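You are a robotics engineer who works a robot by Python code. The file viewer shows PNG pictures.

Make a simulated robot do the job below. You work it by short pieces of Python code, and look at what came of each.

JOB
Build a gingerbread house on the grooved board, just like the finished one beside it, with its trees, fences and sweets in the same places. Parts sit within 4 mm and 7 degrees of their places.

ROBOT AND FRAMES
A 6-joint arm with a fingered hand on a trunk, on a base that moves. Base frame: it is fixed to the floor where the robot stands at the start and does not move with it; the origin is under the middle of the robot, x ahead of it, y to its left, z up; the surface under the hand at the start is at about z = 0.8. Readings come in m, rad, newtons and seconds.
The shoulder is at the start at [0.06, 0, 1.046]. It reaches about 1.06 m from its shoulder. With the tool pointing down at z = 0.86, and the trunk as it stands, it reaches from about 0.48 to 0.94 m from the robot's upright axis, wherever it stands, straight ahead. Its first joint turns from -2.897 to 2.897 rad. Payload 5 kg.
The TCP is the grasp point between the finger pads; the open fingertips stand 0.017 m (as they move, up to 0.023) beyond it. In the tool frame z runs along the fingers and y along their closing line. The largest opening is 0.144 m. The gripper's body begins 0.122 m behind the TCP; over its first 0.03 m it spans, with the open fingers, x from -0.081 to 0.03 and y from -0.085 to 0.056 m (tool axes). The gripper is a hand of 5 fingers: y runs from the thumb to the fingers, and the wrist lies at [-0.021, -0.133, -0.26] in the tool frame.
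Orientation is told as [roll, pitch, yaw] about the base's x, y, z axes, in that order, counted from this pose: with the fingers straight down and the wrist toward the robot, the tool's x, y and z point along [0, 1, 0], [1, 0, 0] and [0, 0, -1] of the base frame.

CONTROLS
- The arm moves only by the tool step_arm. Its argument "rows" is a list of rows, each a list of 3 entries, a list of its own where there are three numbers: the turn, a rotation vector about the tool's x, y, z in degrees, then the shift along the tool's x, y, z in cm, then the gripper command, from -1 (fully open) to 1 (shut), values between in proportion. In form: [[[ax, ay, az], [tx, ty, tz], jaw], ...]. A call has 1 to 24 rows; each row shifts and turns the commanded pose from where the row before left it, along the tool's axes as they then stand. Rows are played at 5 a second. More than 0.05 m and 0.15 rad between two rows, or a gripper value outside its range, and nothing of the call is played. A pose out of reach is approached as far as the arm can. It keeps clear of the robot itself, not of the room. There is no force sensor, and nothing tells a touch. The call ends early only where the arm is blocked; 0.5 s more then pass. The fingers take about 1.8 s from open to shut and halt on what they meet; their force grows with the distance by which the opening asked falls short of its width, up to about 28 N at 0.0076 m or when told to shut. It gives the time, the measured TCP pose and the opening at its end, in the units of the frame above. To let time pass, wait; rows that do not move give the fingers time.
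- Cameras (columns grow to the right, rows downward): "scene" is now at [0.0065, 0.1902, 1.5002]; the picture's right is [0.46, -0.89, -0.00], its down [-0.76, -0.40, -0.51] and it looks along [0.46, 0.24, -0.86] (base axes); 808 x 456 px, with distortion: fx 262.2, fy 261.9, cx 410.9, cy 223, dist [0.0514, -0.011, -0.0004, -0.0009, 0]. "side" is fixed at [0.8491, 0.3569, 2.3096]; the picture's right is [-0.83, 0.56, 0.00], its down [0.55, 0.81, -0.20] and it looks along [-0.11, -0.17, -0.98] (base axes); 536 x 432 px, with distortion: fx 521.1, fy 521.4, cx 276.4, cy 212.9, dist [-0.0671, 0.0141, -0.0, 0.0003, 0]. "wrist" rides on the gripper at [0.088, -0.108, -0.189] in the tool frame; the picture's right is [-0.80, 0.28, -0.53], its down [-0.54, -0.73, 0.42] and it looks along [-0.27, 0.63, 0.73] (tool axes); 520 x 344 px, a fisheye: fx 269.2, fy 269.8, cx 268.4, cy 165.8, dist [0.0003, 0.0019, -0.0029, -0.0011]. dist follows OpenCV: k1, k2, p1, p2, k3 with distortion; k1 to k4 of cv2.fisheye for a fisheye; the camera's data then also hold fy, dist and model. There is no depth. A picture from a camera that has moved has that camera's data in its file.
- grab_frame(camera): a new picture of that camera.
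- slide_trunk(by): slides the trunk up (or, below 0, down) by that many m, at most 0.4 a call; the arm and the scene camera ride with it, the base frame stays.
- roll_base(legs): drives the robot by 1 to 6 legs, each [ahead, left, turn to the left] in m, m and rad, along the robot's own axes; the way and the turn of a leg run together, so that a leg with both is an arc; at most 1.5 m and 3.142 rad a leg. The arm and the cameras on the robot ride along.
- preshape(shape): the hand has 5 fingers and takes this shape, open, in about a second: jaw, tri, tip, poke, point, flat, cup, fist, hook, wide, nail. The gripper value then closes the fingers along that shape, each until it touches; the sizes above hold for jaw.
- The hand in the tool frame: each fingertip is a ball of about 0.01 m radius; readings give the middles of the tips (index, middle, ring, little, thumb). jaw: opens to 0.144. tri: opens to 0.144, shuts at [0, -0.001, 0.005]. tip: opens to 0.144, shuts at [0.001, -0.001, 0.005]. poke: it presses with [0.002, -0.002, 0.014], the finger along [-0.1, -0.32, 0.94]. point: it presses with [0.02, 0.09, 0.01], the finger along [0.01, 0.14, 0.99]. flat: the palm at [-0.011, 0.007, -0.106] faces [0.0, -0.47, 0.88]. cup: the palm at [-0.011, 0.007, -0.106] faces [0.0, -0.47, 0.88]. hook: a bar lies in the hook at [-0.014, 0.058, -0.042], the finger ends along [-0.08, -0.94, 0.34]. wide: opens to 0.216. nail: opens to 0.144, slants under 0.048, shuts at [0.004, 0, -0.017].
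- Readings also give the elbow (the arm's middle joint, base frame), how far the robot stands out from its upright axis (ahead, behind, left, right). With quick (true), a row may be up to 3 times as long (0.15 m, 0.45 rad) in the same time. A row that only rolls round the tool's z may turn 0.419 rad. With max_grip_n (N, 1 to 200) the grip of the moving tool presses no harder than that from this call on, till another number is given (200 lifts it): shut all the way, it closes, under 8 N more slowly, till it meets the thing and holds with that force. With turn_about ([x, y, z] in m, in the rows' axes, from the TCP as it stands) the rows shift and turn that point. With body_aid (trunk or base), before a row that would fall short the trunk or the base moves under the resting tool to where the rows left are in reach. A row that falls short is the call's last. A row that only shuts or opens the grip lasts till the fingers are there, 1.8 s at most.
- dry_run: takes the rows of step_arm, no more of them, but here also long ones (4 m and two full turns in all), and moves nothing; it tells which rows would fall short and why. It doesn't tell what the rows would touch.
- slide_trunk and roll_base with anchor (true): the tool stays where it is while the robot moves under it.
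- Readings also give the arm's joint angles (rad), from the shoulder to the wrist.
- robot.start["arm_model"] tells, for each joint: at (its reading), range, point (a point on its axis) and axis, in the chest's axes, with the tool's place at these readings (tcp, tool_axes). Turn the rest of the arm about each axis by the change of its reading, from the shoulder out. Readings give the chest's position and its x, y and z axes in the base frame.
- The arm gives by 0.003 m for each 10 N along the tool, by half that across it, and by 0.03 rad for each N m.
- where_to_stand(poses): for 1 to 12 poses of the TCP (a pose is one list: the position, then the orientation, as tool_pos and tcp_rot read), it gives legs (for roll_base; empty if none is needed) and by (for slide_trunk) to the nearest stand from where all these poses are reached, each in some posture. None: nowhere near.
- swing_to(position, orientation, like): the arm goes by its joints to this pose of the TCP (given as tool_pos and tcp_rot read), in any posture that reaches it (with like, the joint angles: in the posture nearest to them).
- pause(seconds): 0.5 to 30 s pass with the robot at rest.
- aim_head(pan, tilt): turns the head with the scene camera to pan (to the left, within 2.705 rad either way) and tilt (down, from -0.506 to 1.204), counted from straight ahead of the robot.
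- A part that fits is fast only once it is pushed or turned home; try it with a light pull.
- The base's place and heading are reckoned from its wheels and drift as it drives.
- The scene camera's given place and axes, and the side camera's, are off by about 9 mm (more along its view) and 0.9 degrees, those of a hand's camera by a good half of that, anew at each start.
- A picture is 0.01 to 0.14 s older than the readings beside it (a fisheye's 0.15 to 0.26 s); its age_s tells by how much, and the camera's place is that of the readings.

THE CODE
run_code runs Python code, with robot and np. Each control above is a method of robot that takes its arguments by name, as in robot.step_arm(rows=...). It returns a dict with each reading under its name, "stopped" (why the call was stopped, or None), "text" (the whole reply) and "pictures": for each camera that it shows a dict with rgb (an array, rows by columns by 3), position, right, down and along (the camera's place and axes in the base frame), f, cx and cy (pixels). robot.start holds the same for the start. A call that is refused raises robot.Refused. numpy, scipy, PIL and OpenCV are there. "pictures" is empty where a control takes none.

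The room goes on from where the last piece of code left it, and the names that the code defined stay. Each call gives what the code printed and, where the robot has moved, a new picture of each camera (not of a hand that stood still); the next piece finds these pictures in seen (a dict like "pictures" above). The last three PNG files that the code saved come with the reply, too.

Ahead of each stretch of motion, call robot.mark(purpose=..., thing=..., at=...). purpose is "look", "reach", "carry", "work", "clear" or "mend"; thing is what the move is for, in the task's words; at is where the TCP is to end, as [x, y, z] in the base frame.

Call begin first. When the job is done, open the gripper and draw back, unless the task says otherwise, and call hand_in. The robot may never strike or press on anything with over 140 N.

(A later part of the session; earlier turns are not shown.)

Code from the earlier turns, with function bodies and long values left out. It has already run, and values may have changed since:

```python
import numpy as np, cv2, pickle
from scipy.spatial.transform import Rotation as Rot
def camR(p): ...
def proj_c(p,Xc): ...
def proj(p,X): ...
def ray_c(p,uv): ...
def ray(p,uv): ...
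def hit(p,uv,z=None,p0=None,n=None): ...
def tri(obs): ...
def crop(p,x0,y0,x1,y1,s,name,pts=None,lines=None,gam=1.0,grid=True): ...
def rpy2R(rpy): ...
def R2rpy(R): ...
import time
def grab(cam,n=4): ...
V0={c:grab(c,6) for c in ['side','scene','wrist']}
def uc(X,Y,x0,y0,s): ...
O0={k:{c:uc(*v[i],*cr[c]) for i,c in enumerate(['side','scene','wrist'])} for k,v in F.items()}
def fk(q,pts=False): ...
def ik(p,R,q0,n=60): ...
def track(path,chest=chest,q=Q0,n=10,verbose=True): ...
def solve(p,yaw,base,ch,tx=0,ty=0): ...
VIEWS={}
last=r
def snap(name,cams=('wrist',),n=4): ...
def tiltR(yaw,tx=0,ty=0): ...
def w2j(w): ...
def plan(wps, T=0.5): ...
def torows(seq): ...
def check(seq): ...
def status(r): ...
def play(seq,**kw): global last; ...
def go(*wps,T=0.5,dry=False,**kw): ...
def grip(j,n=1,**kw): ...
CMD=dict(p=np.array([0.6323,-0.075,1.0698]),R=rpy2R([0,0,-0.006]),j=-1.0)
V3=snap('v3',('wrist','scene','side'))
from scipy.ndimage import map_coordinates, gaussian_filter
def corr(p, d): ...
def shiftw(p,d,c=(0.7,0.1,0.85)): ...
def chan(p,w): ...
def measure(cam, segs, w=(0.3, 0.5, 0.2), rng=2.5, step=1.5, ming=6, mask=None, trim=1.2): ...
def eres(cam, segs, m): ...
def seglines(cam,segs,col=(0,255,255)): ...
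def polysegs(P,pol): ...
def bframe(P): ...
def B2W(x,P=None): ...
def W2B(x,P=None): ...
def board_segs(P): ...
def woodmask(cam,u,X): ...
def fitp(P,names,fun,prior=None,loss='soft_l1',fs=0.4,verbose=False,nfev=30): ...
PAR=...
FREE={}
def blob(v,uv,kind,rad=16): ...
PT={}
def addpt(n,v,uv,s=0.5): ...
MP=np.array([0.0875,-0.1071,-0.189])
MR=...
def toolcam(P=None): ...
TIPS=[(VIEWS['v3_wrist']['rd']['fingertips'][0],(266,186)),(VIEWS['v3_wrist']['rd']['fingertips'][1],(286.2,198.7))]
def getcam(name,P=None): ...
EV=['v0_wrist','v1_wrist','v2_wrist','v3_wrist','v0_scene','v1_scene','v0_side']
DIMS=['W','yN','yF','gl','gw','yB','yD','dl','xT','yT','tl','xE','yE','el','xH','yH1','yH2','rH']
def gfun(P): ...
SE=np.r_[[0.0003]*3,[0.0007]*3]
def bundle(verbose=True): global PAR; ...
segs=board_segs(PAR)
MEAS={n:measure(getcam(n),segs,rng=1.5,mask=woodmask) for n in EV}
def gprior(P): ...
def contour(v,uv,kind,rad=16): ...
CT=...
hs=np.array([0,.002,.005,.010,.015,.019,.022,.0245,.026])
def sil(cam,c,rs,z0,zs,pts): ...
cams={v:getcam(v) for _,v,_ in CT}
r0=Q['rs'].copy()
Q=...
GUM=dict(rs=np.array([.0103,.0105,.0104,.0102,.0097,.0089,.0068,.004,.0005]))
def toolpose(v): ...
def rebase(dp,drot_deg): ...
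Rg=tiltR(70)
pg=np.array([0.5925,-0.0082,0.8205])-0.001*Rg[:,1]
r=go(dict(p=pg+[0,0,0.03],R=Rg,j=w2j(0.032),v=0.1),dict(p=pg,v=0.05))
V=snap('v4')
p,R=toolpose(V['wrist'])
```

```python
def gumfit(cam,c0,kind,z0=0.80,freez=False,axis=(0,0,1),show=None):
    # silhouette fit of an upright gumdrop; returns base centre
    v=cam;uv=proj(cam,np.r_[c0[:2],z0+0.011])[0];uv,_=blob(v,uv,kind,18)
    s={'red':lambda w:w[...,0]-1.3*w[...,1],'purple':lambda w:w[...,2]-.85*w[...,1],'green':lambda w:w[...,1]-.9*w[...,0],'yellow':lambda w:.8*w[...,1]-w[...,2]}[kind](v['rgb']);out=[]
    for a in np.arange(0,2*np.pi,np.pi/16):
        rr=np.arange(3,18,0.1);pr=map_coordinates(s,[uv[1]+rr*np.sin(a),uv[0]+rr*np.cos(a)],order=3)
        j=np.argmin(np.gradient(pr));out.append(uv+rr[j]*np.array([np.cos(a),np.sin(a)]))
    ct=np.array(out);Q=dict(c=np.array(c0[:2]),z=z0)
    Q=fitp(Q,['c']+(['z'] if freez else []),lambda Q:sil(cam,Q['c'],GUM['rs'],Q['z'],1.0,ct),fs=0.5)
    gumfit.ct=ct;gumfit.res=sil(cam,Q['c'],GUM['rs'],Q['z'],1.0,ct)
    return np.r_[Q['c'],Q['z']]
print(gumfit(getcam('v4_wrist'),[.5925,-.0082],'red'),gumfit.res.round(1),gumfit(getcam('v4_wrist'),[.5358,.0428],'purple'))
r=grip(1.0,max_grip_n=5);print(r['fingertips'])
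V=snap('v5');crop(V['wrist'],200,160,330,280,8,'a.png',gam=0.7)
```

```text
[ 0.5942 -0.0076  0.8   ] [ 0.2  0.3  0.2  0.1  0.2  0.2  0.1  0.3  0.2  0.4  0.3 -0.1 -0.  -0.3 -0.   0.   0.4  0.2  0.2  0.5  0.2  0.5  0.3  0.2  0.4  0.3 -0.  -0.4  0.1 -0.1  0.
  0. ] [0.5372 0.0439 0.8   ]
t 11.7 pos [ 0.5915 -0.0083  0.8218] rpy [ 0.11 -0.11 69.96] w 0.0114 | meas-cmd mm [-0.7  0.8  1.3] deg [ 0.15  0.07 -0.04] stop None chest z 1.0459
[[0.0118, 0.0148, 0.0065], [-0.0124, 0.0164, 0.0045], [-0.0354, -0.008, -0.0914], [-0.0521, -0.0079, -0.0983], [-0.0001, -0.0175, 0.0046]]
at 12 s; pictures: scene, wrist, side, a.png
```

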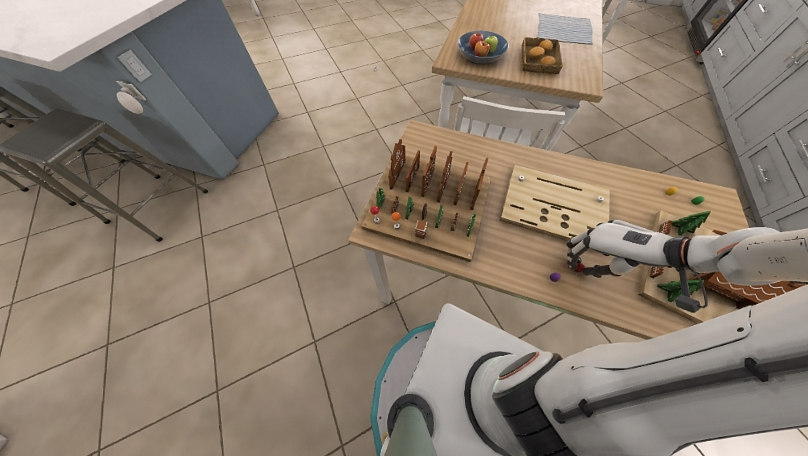

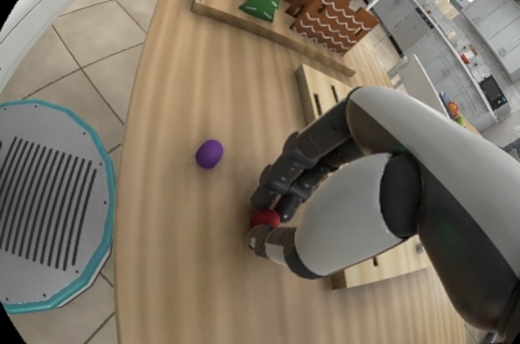

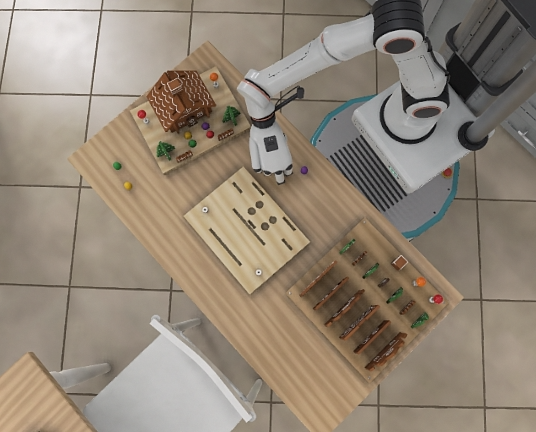

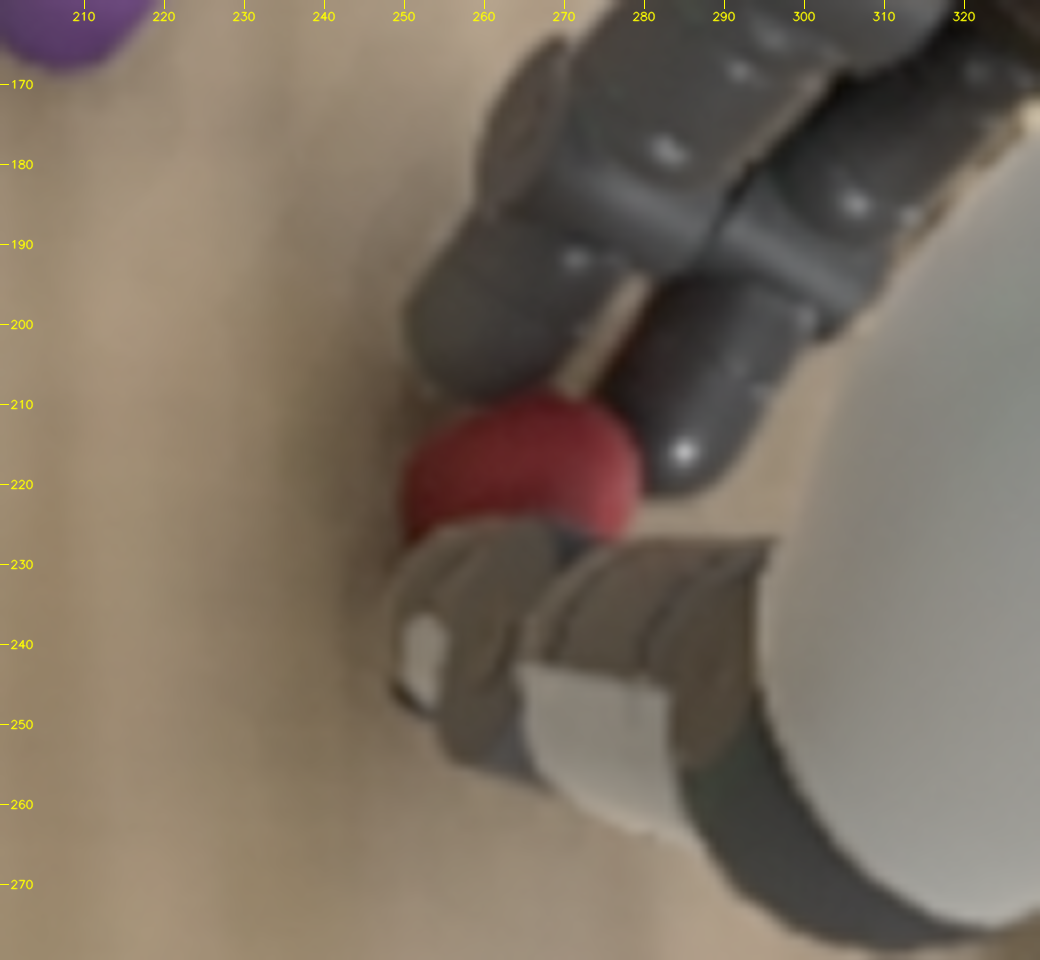

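```python
def tp(name): return toolpose(VIEWS[name+'_wrist'])
for n in ['v4','v5']: print(tp(n)[0],np.degrees(R2rpy(tp(n)[1])),gumfit(getcam(n+'_wrist'),[.5358,.0428],'purple'))
Rg=tiltR(85);h=B2W([0.030,-0.066,0]);pt=h-Rg@np.array([0,0.001,0.0215])
robot.mark(purpose="carry",thing="red sweet",at=(pt-[0,0,0.003]).tolist())
r=go(dict(p=CMD['p']+[0,0,0.042],v=0.1),dict(p=pt+[0,0,0.022],R=Rg,v=0.15),dict(p=pt+[0,0,0.010],v=0.05))
print(r['fingertips'])
V=snap('v6');c=getcam('v6_wrist');segs=board_segs(PAR)
crop(c,160,40,400,330,3.6,'a.png',lines=seglines(c,segs))
crop(c,220,180,310,260,12,'b.png',gam=0.7,lines=seglines(c,segs))
```

```text
[ 0.5912 -0.0097  0.8214] [ 0.2851 -0.0776 69.9277] [0.5372 0.0439 0.8   ]
[ 0.5915 -0.0084  0.823 ] [ 0.2171 -0.1631 70.02  ] [0.5378 0.0461 0.8   ]
t 14.3 pos [0.7074 0.055  0.8517] rpy [ 0.34 -0.11 85.08] w 0.0114 | meas-cmd mm [1.1 0.6 0.1] deg [0.14 0.33 0.08] stop None chest z 1.0465
[[0.0118, 0.0148, 0.0065], [-0.0124, 0.0164, 0.0045], [-0.0365, -0.0075, -0.0908], [-0.0521, -0.0079, -0.0983], [-0.0001, -0.0175, 0.0046]]
at 14 s; pictures: scene, wrist, side, a.png, b.png
```

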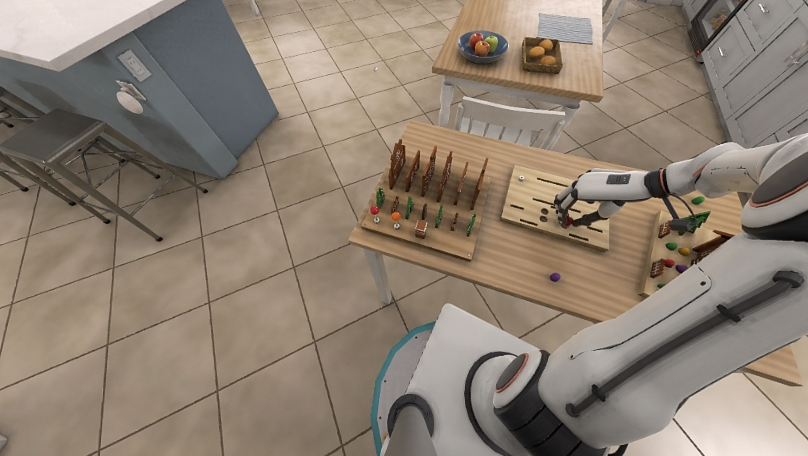

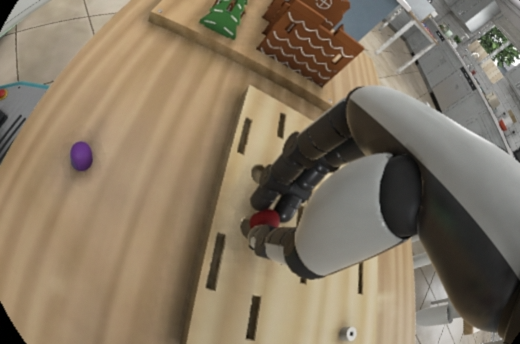

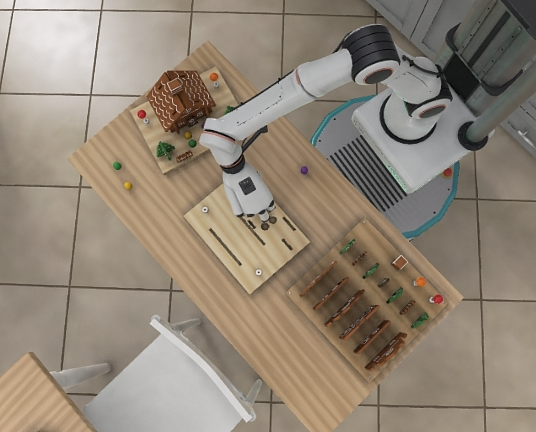

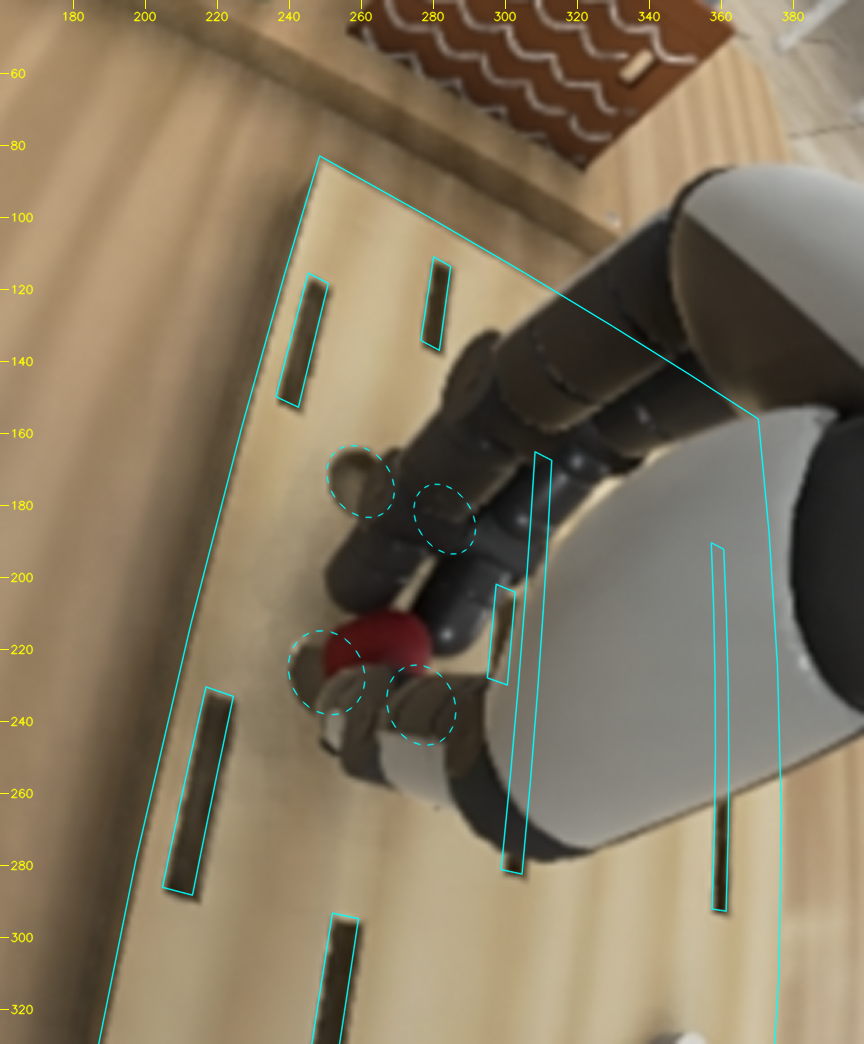

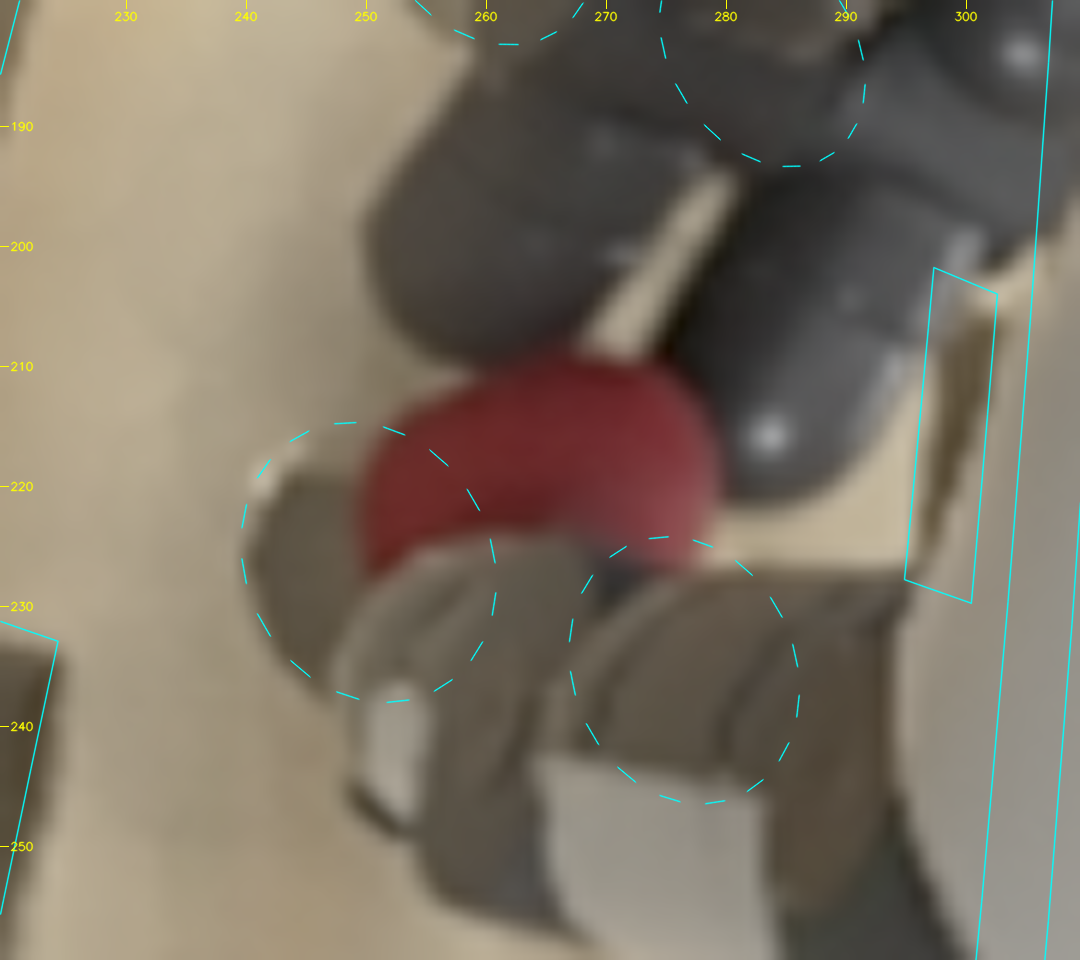

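```python
def fuse(name):
    # replace wrist view pose with mean of camera reading and tool reading
    v=VIEWS[name]
    if 'raw' in v: return
    v['raw']=(v['position'].copy(),camR(v));pc,Rc=toolpose(v);pr=np.array(v['rd']['tool_pos']);Rr=rpy2R(v['rd']['tcp_rot'])
    v['diff']=np.r_[pc-pr,Rot.from_matrix(Rc@Rr.T).as_rotvec()]
    p=(pc+pr)/2;R=Rot.from_matrix([Rc,Rr]).mean().as_matrix();v['position']=p+R@MP;v['right'],v['down'],v['along']=(R@MR).T
def getcam(name,P=None):
    P=P or PAR;v=VIEWS[name];c=name.split('_')[-1];q=corr(v,P['d'+c])
    if 'e_'+name in P: q=shiftw(q,P['e_'+name],c=toolpose(v)[0] if c=='wrist' else q['position'])
    if name.startswith('v0') and c!='side': q=shiftw(q,np.r_[P['b0'][:2],0,0,0,P['b0'][2]],c=(0,0,0))
    return q
def truetool(name,P=None):
    P=P or PAR;p,R=toolpose(VIEWS[name]);e=P.get('e_'+name,np.zeros(6));return p+e[:3],Rot.from_rotvec(e[3:]).as_matrix()@R
_snap=snap
def snap(name,cams=('wrist',),n=3):
    o=_snap(name,cams,n)
    for c in o: o[c]['cache']={};o[c]['cmd']=dict(CMD)
    if 'wrist' in o: fuse(name+'_wrist')
    return o
for n in VIEWS:
    VIEWS[n].setdefault('cache',{})
    if 'wrist' in n: fuse(n);print(n,(VIEWS[n]['diff']*1000).round(1))
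SE=np.r_[[0.0005]*3,[0.0015]*3]
def locate(name,segs=None,mask=woodmask,rngs=(3,1.5),quiet=False):
    segs=segs or board_segs(PAR);k='e_'+name;PAR.setdefault(k,np.zeros(6));P=PAR
    for rng in rngs:
        m=measure(getcam(name,P),segs,rng=rng,mask=mask,ming=10)
        P=fitp(P,[k],lambda Q:0.5*eres(getcam(name,Q),segs,m),prior=lambda Q:0.3*Q[k]/SE,fs=0.15*rng)
    PAR[k]=P[k];r_=eres(getcam(name),segs,m)
    if not quiet: print(name,len(r_),np.median(abs(r_)).round(2),(P[k]*1000).round(1))
    return m
for n in ['v4_wrist','v5_wrist','v6_wrist']: MEAS[n]=locate(n)
for n,v,k,uv in [('gP','v4_wrist','purple',(209,154)),('gP','v5_wrist','purple',(209,154)),('gP','v6_wrist','purple',(81,156)),('gR','v4_wrist','red',(264,221))]:
    addpt(n,v,blob(VIEWS[v],uv,k,20)[0],0.4)
TIPS+=[(VIEWS['v4_wrist']['rd']['fingertips'][0],(264.2,189.8)),(VIEWS['v4_wrist']['rd']['fingertips'][1],(285,203.3))]
t0=time.time();bundle(False);print(time.time()-t0)
print({k:(np.array(PAR[k])*1000).round(1) for k in ['bx','by','bz','byaw','dwrist','p_gR','p_gP']+[k for k in PAR if k.startswith('e_') and 'wrist' in k]},fitp.sd['dwrist'])
print([(proj(toolcam(),X)[0]-uv) for X,uv in TIPS],{n:(len(m['i']),np.median(abs(eres(getcam(n),board_segs(PAR),m))).round(2)) for n,m in MEAS.items()})
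g=gumfit(getcam('v4_wrist'),[.5925,-.0082],'red',z0=PAR['bz']-0.02);p,R=truetool('v4_wrist');gt=R.T@(g-p);print('gum in tool',gt)
p,R=truetool('v6_wrist');print('gum in board',W2B(p+R@gt),'tool-cmd',p-CMD['p'])
```

```text
v0_wrist [-0.7  0.2  0.6 -2.5  1.2 -0.3]
v1_wrist [-0.2 -0.2 -0.4  0.8 -0.4  0.3]
v2_wrist [ 0.9  0.1 -0.5  1.3  0.3 -2.7]
v3_wrist [0.1 0.3 0.5 0.5 0.3 2.7]
v4_wrist [-0.1 -1.1  0.5 -0.3  1.1 -2.5]
v5_wrist [ 0.  -0.1  1.2  1.4  1.4  1.1]
v6_wrist [-0.3 -0.5  0.1 -2.1  0.5 -0.3]
v4_wrist 188 0.1 [-0.2 -0.4 -0.5  1.1  0.1 -1.4]
v5_wrist 191 0.1 [-0.6 -1.1 -1.5 -0.2  1.  -1.8]
v6_wrist 535 0.19 [-1.6  0.8  0.2  0.2  0.2 -0.7]
22.86412501335144
{'bx': np.float64(770.3), 'by': np.float64(91.8), 'bz': np.float64(820.2), 'byaw': np.float64(101.5), 'dwrist': array([ -0.7,   2.1,   5.1, -11.6,  -1.8,  -0.9]), 'p_gR': array([593.5,  -7.7, 810.3]), 'p_gP': array([537.2,  43.5, 811. ]), 'e_v0_wrist': array([ 0. , -0. ,  0.4,  0.4, -0.6,  0.7]), 'e_v1_wrist': array([-0.5,  0. ,  0.3,  0.5,  0.4,  0.4]), 'e_v2_wrist': array([ 0.5,  0.4,  0.3, -0.6, -0.2,  0.6]), 'e_v3_wrist': array([ 0.6,  0.4,  0.1, -1. , -1.2,  0.2]), 'e_v4_wrist': array([ 0.2, -0.1, -0.3,  0.9, -0. , -1. ]), 'e_v5_wrist': array([-0.2, -0.9, -1.4, -0.1,  0.7, -1.5]), 'e_v6_wrist': array([-0.4,  0.3,  0.6, -0.4, -0. ,  0.3])} [0.6841 0.6714 1.0613 1.8818 1.6346 2.4415]
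[array([-1.708 , -0.3471]), array([-0.9665, -0.2211]), array([-1.5669, -0.058 ]), array([ 0.1522, -0.5162])] {'v0_wrist': (621, np.float64(0.17)), 'v1_wrist': (758, np.float64(0.17)), 'v2_wrist': (740, np.float64(0.19)), 'v3_wrist': (253, np.float64(0.19)), 'v0_scene': (153, np.float64(0.17)), 'v1_scene': (196, np.float64(0.13)), 'v0_side': (522, np.float64(0.12)), 'v4_wrist': (188, np.float64(0.16)), 'v5_wrist': (191, np.float64(0.16)), 'v6_wrist': (535, np.float64(0.17))}
gum in tool [-0.0018  0.0027  0.0207]
gum in board [ 0.0278 -0.0647  0.0115] tool-cmd [0.0006 0.0007 0.0008]
at 14 s; pictures: none, as the robot has not moved
```

```python
def bdir(d): return bframe(PAR)[1]@np.array(d,float)
r=go(dict(p=CMD['p']+bdir([0.0022,-0.0013,-0.0095]),v=0.03),T=0.3)
V=snap('v7');locate('v7_wrist');p,R=truetool('v7_wrist');print('gum in board',W2B(p+R@gt),'tool-cmd',p-CMD['p'])
c=getcam('v7_wrist');segs=board_segs(PAR)
crop(c,220,180,310,260,12,'b.png',gam=0.7,lines=seglines(c,segs))
```

```text
t 15.4 pos [0.7065 0.0522 0.8419] rpy [ 0.29 -0.11 85.03] w 0.0114 | meas-cmd mm [ 1.3  0.2 -0.2] deg [0.14 0.28 0.03] stop None chest z 1.0465
v7_wrist 530 0.13 [-0.9  0.8  0.1 -0.4 -0.6  0.2]
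gum in board [ 0.0301 -0.0659  0.0018] tool-cmd [0.0007 0.0006 0.0005]
at 15 s; pictures: scene, wrist, side, b.png
```

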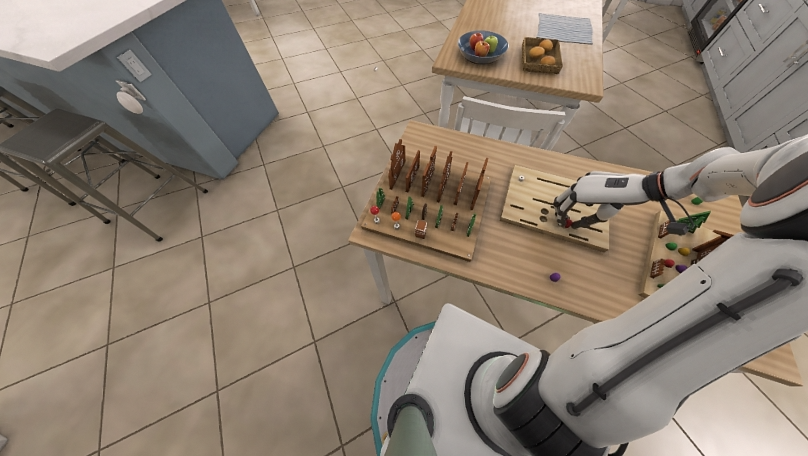

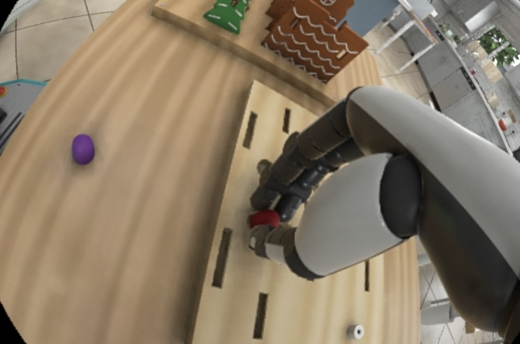

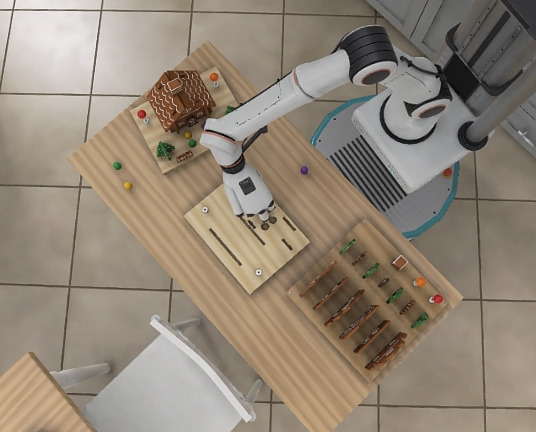

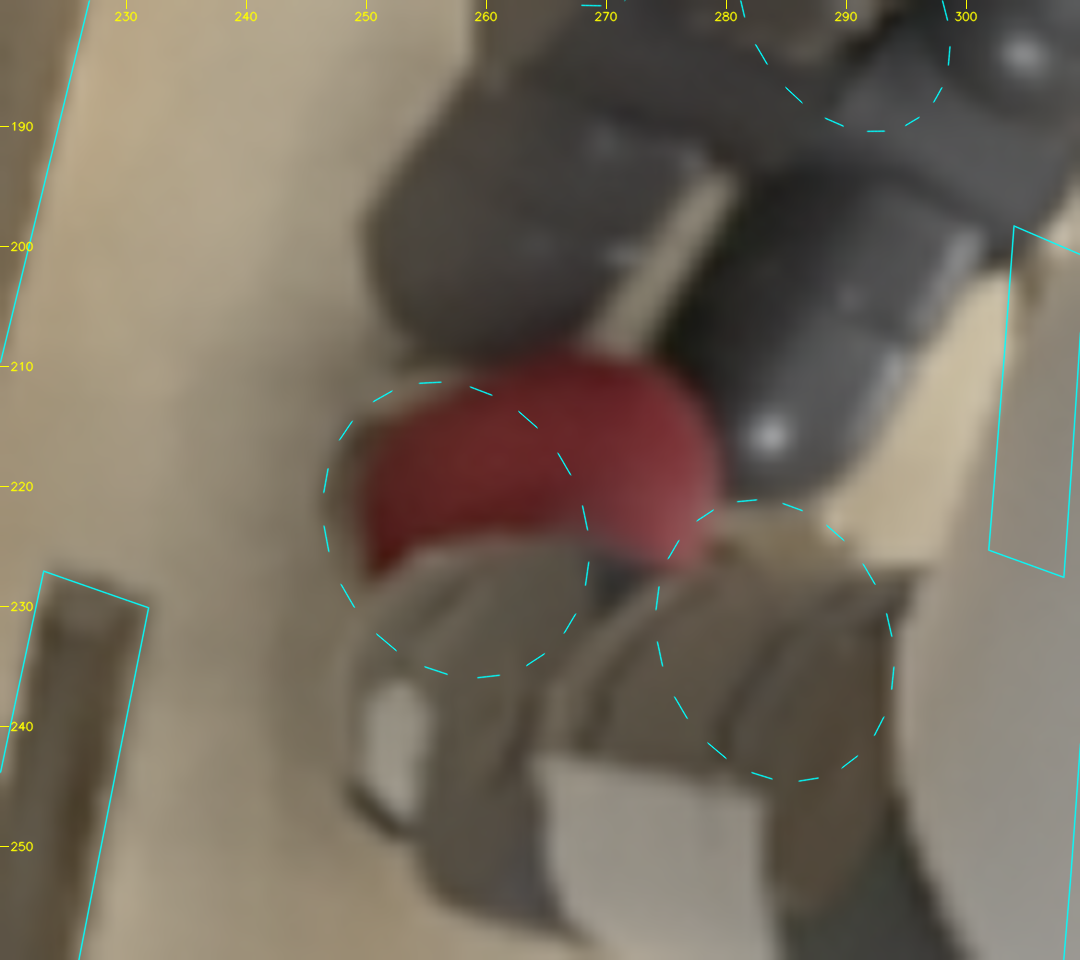

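```python
r=go(dict(p=CMD['p']+[0,0,-0.0058],v=0.02),T=0.2)
V=snap('v8');locate('v8_wrist');p,R=truetool('v8_wrist');print('gum in board',W2B(p+R@gt),'tool-cmd',p-CMD['p'],r['fingertips'])
c=getcam('v8_wrist');segs=board_segs(PAR)
crop(c,220,180,310,260,12,'b.png',gam=0.7,lines=seglines(c,segs))
```

```text
t 16.4 pos [0.7054 0.0532 0.838 ] rpy [ 0.34 -0.11 85.03] w 0.0115 | meas-cmd mm [0.2 1.2 1.7] deg [0.14 0.33 0.03] stop None chest z 1.0465
v8_wrist 541 0.13 [ 0.3 -0.3 -0.3 -0.8 -0.1 -0.6]
gum in board [ 0.03   -0.0656 -0.0027] tool-cmd [0.001  0.0007 0.0019] [[0.0118, 0.0148, 0.0065], [-0.0124, 0.0164, 0.0045], [-0.0365, -0.0075, -0.0908], [-0.0521, -0.0079, -0.0983], [0.0, -0.0157, 0.0037]]
at 16 s; pictures: scene, wrist, side, b.png
```

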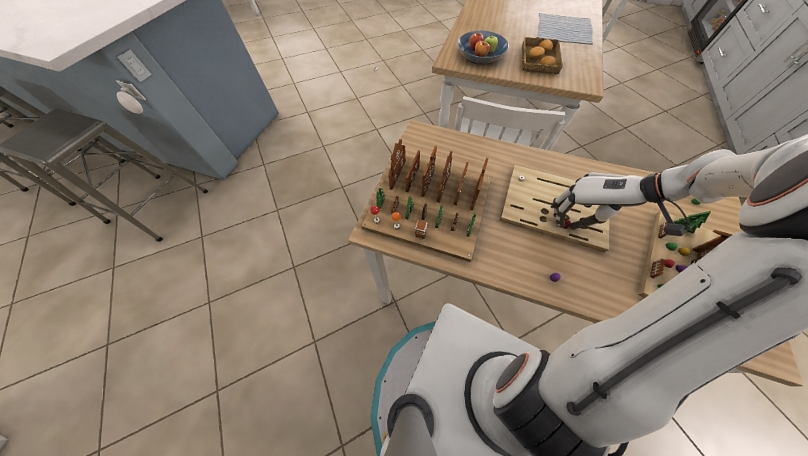

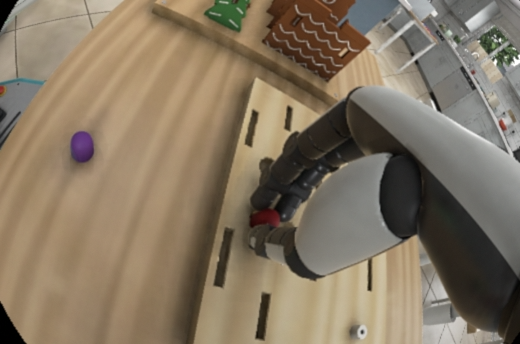

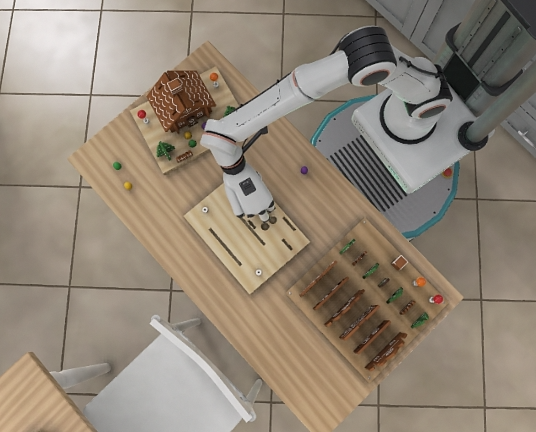

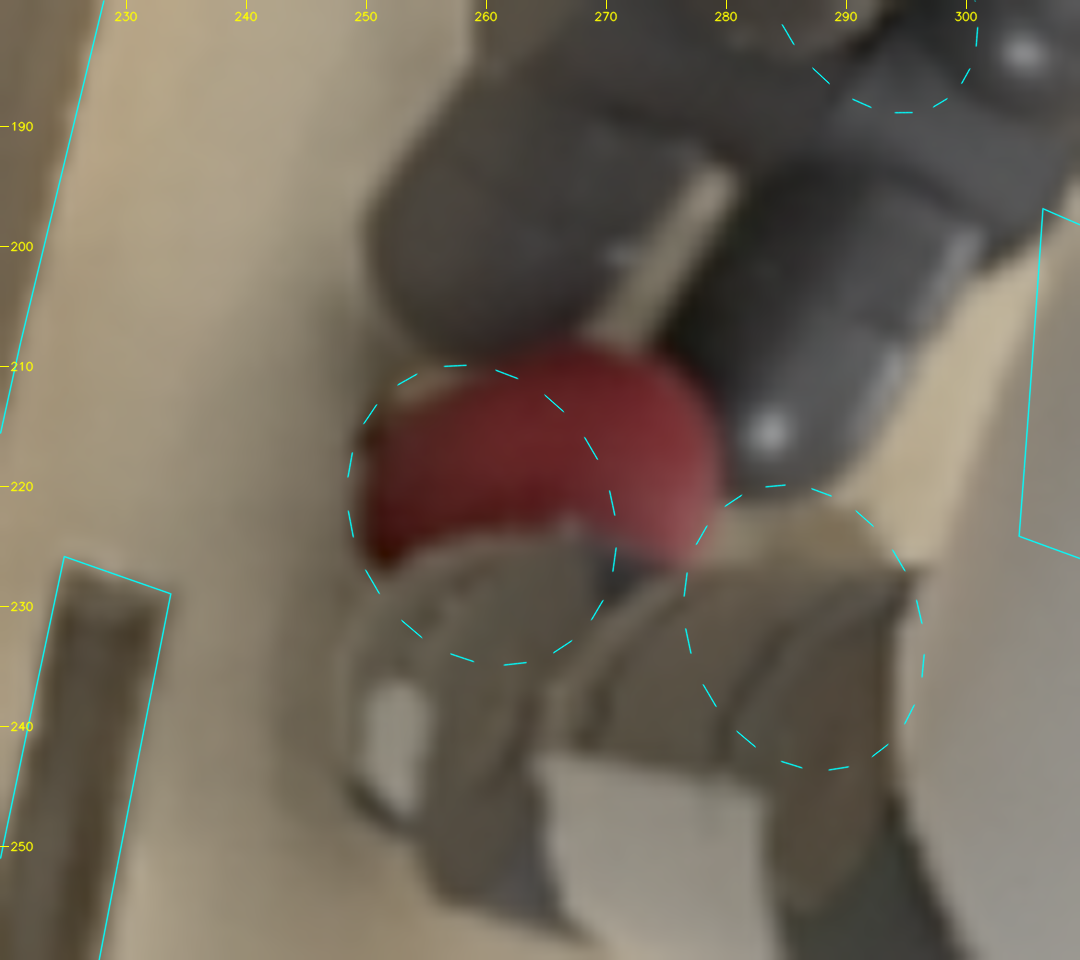

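```python
robot.mark(purpose="clear",thing="red sweet",at=(CMD['p']+[0,0,0.04]).tolist())
p0=CMD['p'].copy();R_=CMD['R']
r=play([(p0+[0,0,0.001],R_,w2j(0.016)),(p0+[0,0,0.0015],R_,w2j(0.022)),(p0+[0,0,0.002],R_,w2j(0.028)),(p0+[0,0,0.006],R_,w2j(0.030)),(p0+[0,0,0.02],R_,w2j(0.032)),(p0+[0,0,0.04],R_,w2j(0.032))])
V=snap('v9');MEAS['v9_wrist']=locate('v9_wrist');c=getcam('v9_wrist')
crop(c,190,180,310,280,9,'b.png',gam=0.7,lines=seglines(c,segs))
```

```text
t 18.8 pos [0.7053 0.0517 0.8778] rpy [ 0.17 -0.11 85.03] w 0.0303 | meas-cmd mm [ 0.1 -0.3  1.5] deg [0.13 0.16 0.03] stop None chest z 1.0465
v9_wrist 531 0.17 [-0.7  0.3 -3.2 -2.8  0.6 -1.8]
at 19 s; pictures: scene, wrist, side, b.png
```

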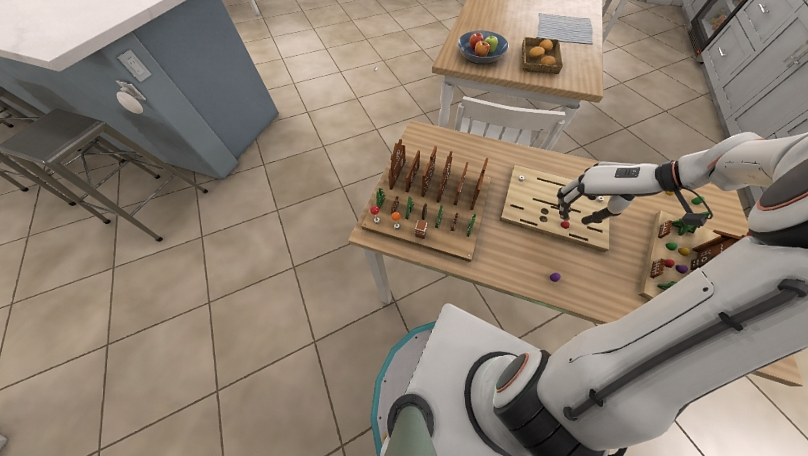

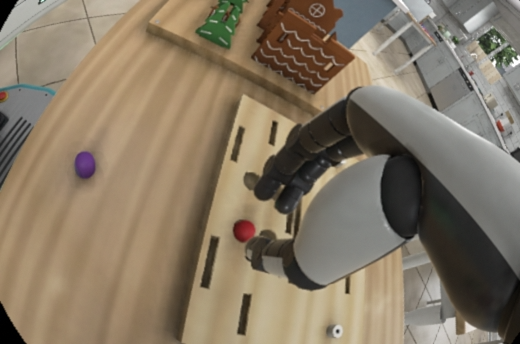

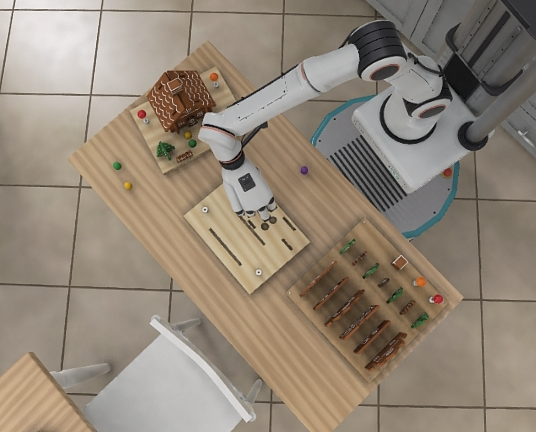

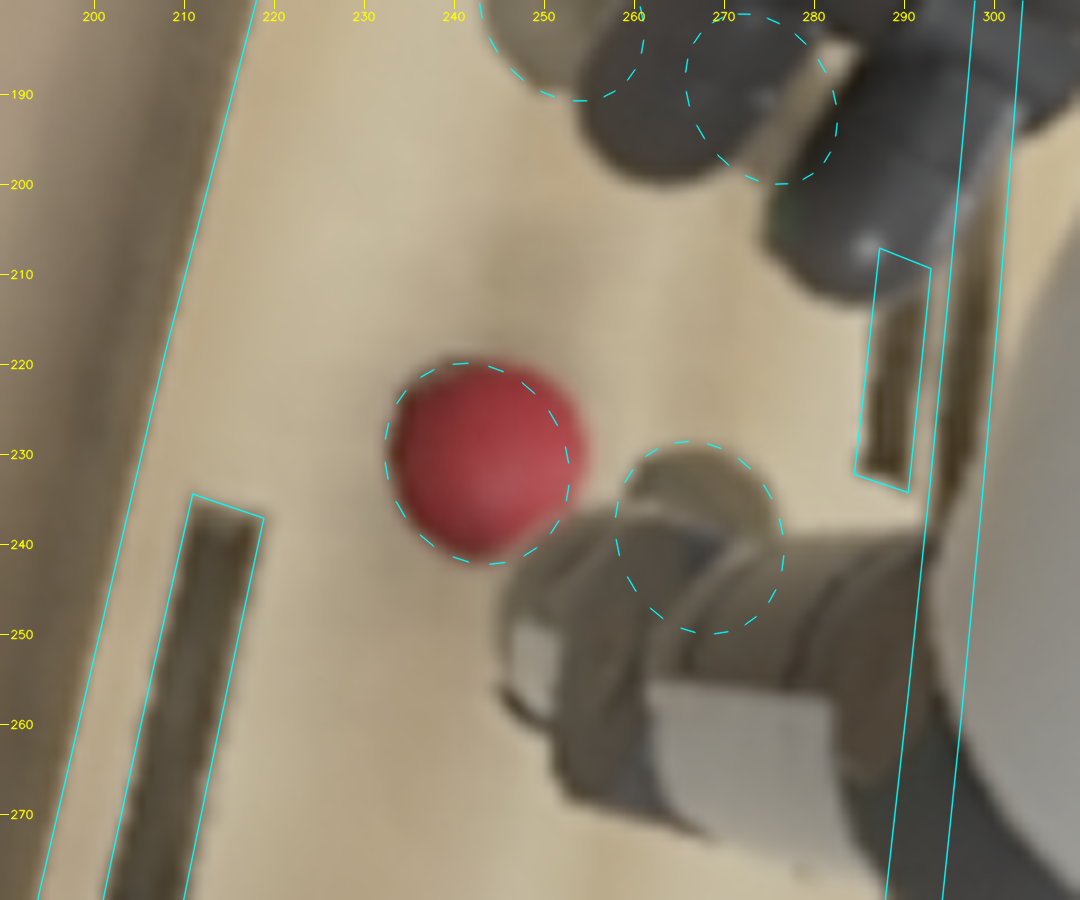

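```python
def _snap(name,cams=('wrist',),n=3):
    out={}
    for c in cams:
        if c=='wrist': robot.grab_frame(camera=c)
        rs=[robot.grab_frame(camera=c) for i in range(n if c=='wrist' else min(n,2))]
        p=dict(rs[-1]['pictures'][c]); ims=[x['pictures'][c]['rgb'].astype(np.float32) for x in rs]
        p['rgb']=np.mean(ims,0); p['rd']={k:v for k,v in last.items() if k!='pictures'}
        p['allpos']=np.array([x['pictures'][c]['position'] for x in rs])
        VIEWS[name+'_'+c]=p; out[c]=p
    pickle.dump(out,open('view_%s.pkl'%name,'wb'))
    return out
V=snap('v9b');MEAS['v9b_wrist']=locate('v9b_wrist');del MEAS['v9_wrist'],PAR['e_v9_wrist']
print(V['wrist']['allpos'],VIEWS['v9_wrist']['raw'][0],truetool('v9b_wrist')[0]-CMD['p'])
print(gumfit(getcam('v9b_wrist'),[.537,.043],'purple',z0=0.8002))
```

```text
v9b_wrist 533 0.17 [-0.7  0.3 -3.2 -2.9  0.5 -1.8]
[[ 0.61   -0.0474  1.0677]
 [ 0.61   -0.0474  1.0677]
 [ 0.61   -0.0474  1.0677]] [ 0.61   -0.0474  1.0677] [-0.0002  0.     -0.0012]
[0.5368 0.0446 0.8002]
at 19 s; pictures: none, as the robot has not moved
```

```python
print(V['wrist']['age_s'],V['wrist']['rd']['t'])
last=robot.pause(seconds=0.5);status(last)
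V=snap('v9c');locate('v9c_wrist');print(V['wrist']['age_s'],V['wrist']['raw'][0],truetool('v9c_wrist')[0]-CMD['p'],truetool('v9b_wrist')[0]-CMD['p'])
for n in ['v4','v5','v6','v7','v8','v9c']:
    v=VIEWS[n+'_wrist'];q=np.array(v['rd']['joint angles']);p,R=fk(q);Rc=np.array(v['rd']['chest axes']).T;p=Rc@p+v['rd']['chest position'];t=truetool(n+'_wrist')[0]
    print(n,'fk',((p-t)*1000).round(1),'read',((v['rd']['tool_pos']-t)*1000).round(1),'cam',((v['raw'][0]-v['raw'][1]@MR.T@MP-t)*1000).round(1))
```

```text
0.236 18.8
t 19.3 pos [0.7053 0.0519 0.8774] rpy [ 0.29 -0.11 85.03] w 0.0303 | meas-cmd mm [ 0.1 -0.1  1.1] deg [0.14 0.28 0.03] stop None chest z 1.0465
v9c_wrist 551 0.15 [ 0.2  0.3 -0.9 -1.6 -0.1 -0.8]
0.211 [ 0.6103 -0.0474  1.0675] [0.0007 0.0002 0.0006] [-0.0002  0.     -0.0012]
v4 fk [-0.1 -0.1  0.4] read [-0.2  0.6  0. ] cam [-0.3 -0.4  0.5]
v5 fk [ 0.5 -0.2  0.9] read [0.2 0.9 0.8] cam [0.2 0.8 1.9]
v6 fk [-0.9 -0.4  0.2] read [ 0.5 -0.  -0.7] cam [ 0.2 -0.6 -0.5]
v7 fk [-0.5  0.7  0.6] read [ 0.6 -0.5 -0.7] cam [ 1.3 -1.1  0.6]
v8 fk [-0.9  0.6  0.1] read [-0.8  0.4 -0.2] cam [0.2 0.1 0.9]
v9c fk [-0.7  1.2  1.4] read [-0.6 -0.3  0.5] cam [ 0.2 -0.2  1.4]
at 19 s; pictures: scene, wrist, side
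```

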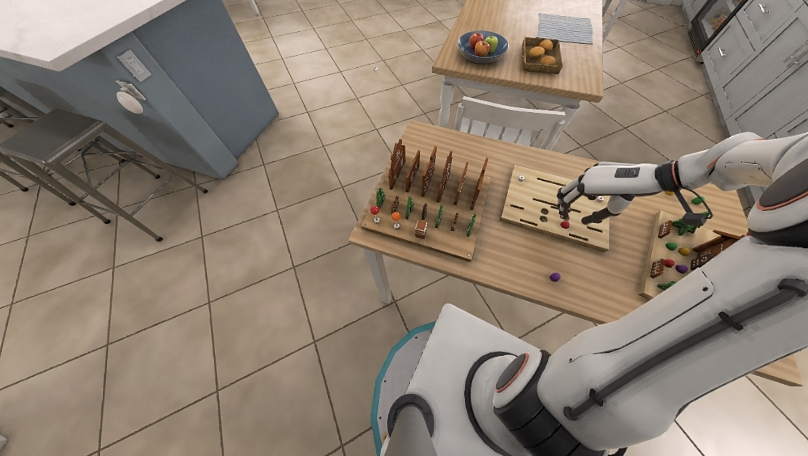

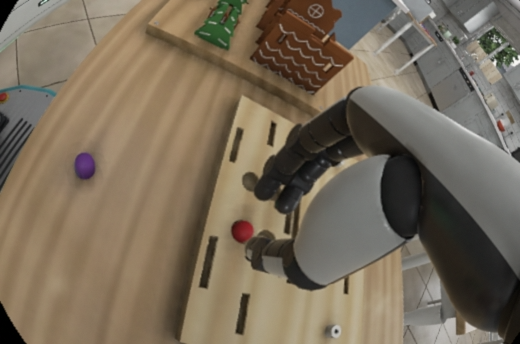

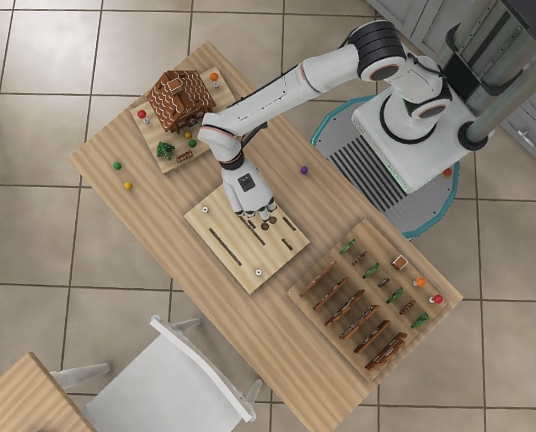

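```python
def go(*wps,T=0.5,dry=False,hold=1,**kw):
    seq=plan(wps,T);c=check(seq);seq=seq+[seq[-1]]*hold
    if dry: print(c);return seq
    if c['err']>0.002: raise Exception('IK '+str(c))
    return play(seq,**kw)
del MEAS['v9b_wrist'],PAR['e_v9b_wrist']
rebase([0.0005,0.0004,0.0006],[0.05,0.1,0])
GT=np.array([-0.001,0.0018,0.0210])
Rg=tiltR(80);pg=np.array([0.5372,0.0437,0.8002])-Rg@GT
s=go(dict(p=pg+[0,0,0.05],R=Rg,v=0.2),dict(p=pg,v=0.07),dry=True);print(robot.dry_run(rows=torows(s))['text'][:200])
robot.mark(purpose="reach",thing="purple sweet",at=pg.tolist())
r=play(s)
V=snap('p1',n=2);locate('p1_wrist');c=getcam('p1_wrist');g=gumfit(c,[.5372,.0437],'purple',z0=0.8002);p,R=truetool('p1_wrist');gt=R.T@(g-p);print(g,gt,p-CMD['p'])
crop(c,200,160,330,280,8,'a.png',gam=0.7)
```

```text
{'n': 11, 'err': np.float64(0.0), 'sv': np.float64(0.12), 'dq': np.float64(0.12), 'q': array([ 0.52,  0.2 ,  0.  ,  2.3 ,  0.39,  1.21, -2.76])}
every row is in reach
fingertips at the last pose, as now bent (base frame): [[0.527, 0.07, 0.816], [0.552, 0.066, 0.817], [0.569, 0.026, 0.901], [0.585, 0.021, 0.91], [0.531, 0.015, 0.818]]
t 21.7 pos [0.5355 0.0421 0.821 ] rpy [-0.11 -0.06 80.33] w 0.0303 | meas-cmd mm [-0.4 -0.  -0.2] deg [ 0.04 -0.12  0.33] stop None chest z 1.0458
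p1_wrist 234 0.15 [-0.3 -0.1 -0.5  0.7  0.6 -0.5]
[0.5377 0.044  0.8002] [-0.0022  0.0028  0.0207] [-0.0009 -0.0006 -0.0003]
at 22 s; pictures: scene, wrist, side, a.png
```

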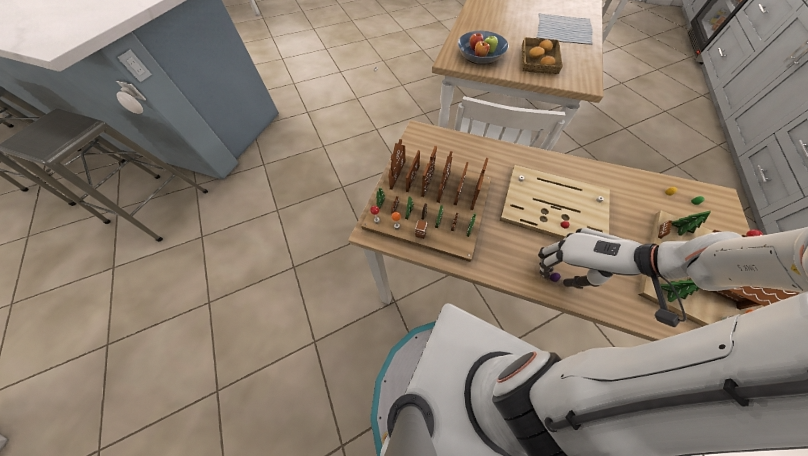

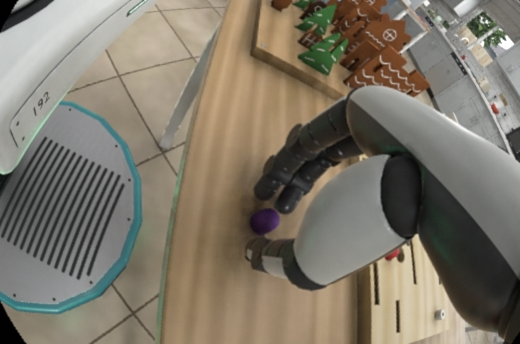

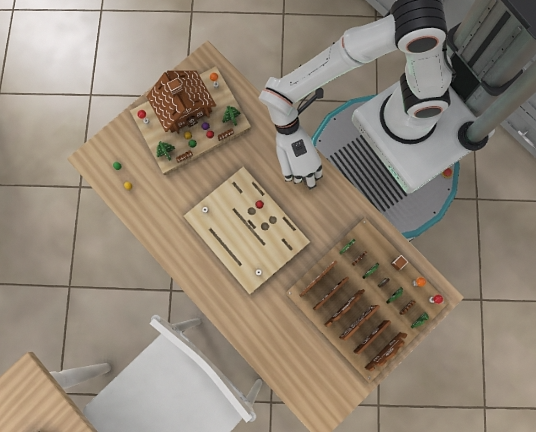

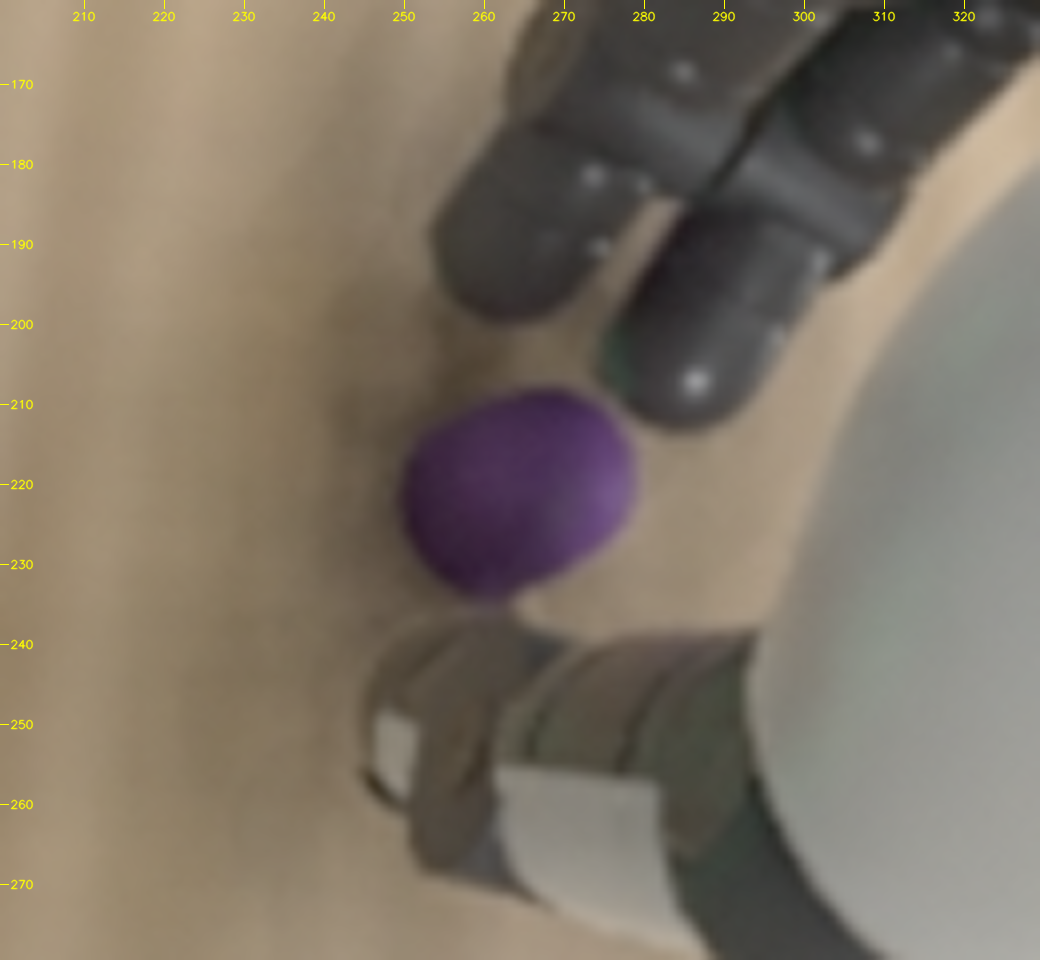

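```python
r=grip(1.0,max_grip_n=5);print(r['fingertips'])
gt=np.array([-0.0020,0.0027,0.0207])
Rg=tiltR(80);h=B2W([0.030,-0.036,0]);pt=h-Rg@gt
robot.mark(purpose="carry",thing="purple sweet",at=(pt-[0,0,0.003]).tolist())
r=go(dict(p=CMD['p']+[0.005,0,0.052],v=0.12),dict(p=pt+[0,0,0.03],R=Rg,v=0.2),dict(p=pt+[0,0,0.004],v=0.05))
V=snap('p2',n=2);MEAS['p2_wrist']=locate('p2_wrist');p,R=truetool('p2_wrist');print('gum in board',W2B(p+R@gt),'tool-cmd',p-CMD['p'],r['fingertips'])
c=getcam('p2_wrist');segs=board_segs(PAR)
crop(c,220,180,310,260,12,'b.png',gam=0.7,lines=seglines(c,segs))
```

```text
t 23.2 pos [0.5355 0.042  0.8212] rpy [-0.23 -0.06 80.33] w 0.0124 | meas-cmd mm [-0.4 -0.1  0. ] deg [ 0.02 -0.24  0.33] stop None chest z 1.0458
[[0.0122, 0.0139, 0.0056], [-0.0127, 0.0162, 0.0054], [-0.0341, -0.01, -0.0856], [-0.0514, -0.0108, -0.0944], [0.0003, -0.0185, 0.003]]
t 26.3 pos [0.7355 0.0559 0.8459] rpy [ 0.06 -0.06 79.93] w 0.0094 | meas-cmd mm [ 0.4 -0.1  1. ] deg [ 0.07  0.05 -0.07] stop None chest z 1.0465
p2_wrist 573 0.15 [-0.7 -0.8 -1.  -0.6  0.6  0.2]
gum in board [ 0.0312 -0.0356  0.0038] tool-cmd [ 0.0005 -0.0012 -0.0002] [[0.0122, 0.0139, 0.0056], [-0.0127, 0.0162, 0.0054], [-0.0362, -0.007, -0.0893], [-0.0519, -0.0081, -0.0979], [-0.0014, -0.0172, 0.0042]]
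at 26 s; pictures: scene, wrist, side, b.png
```

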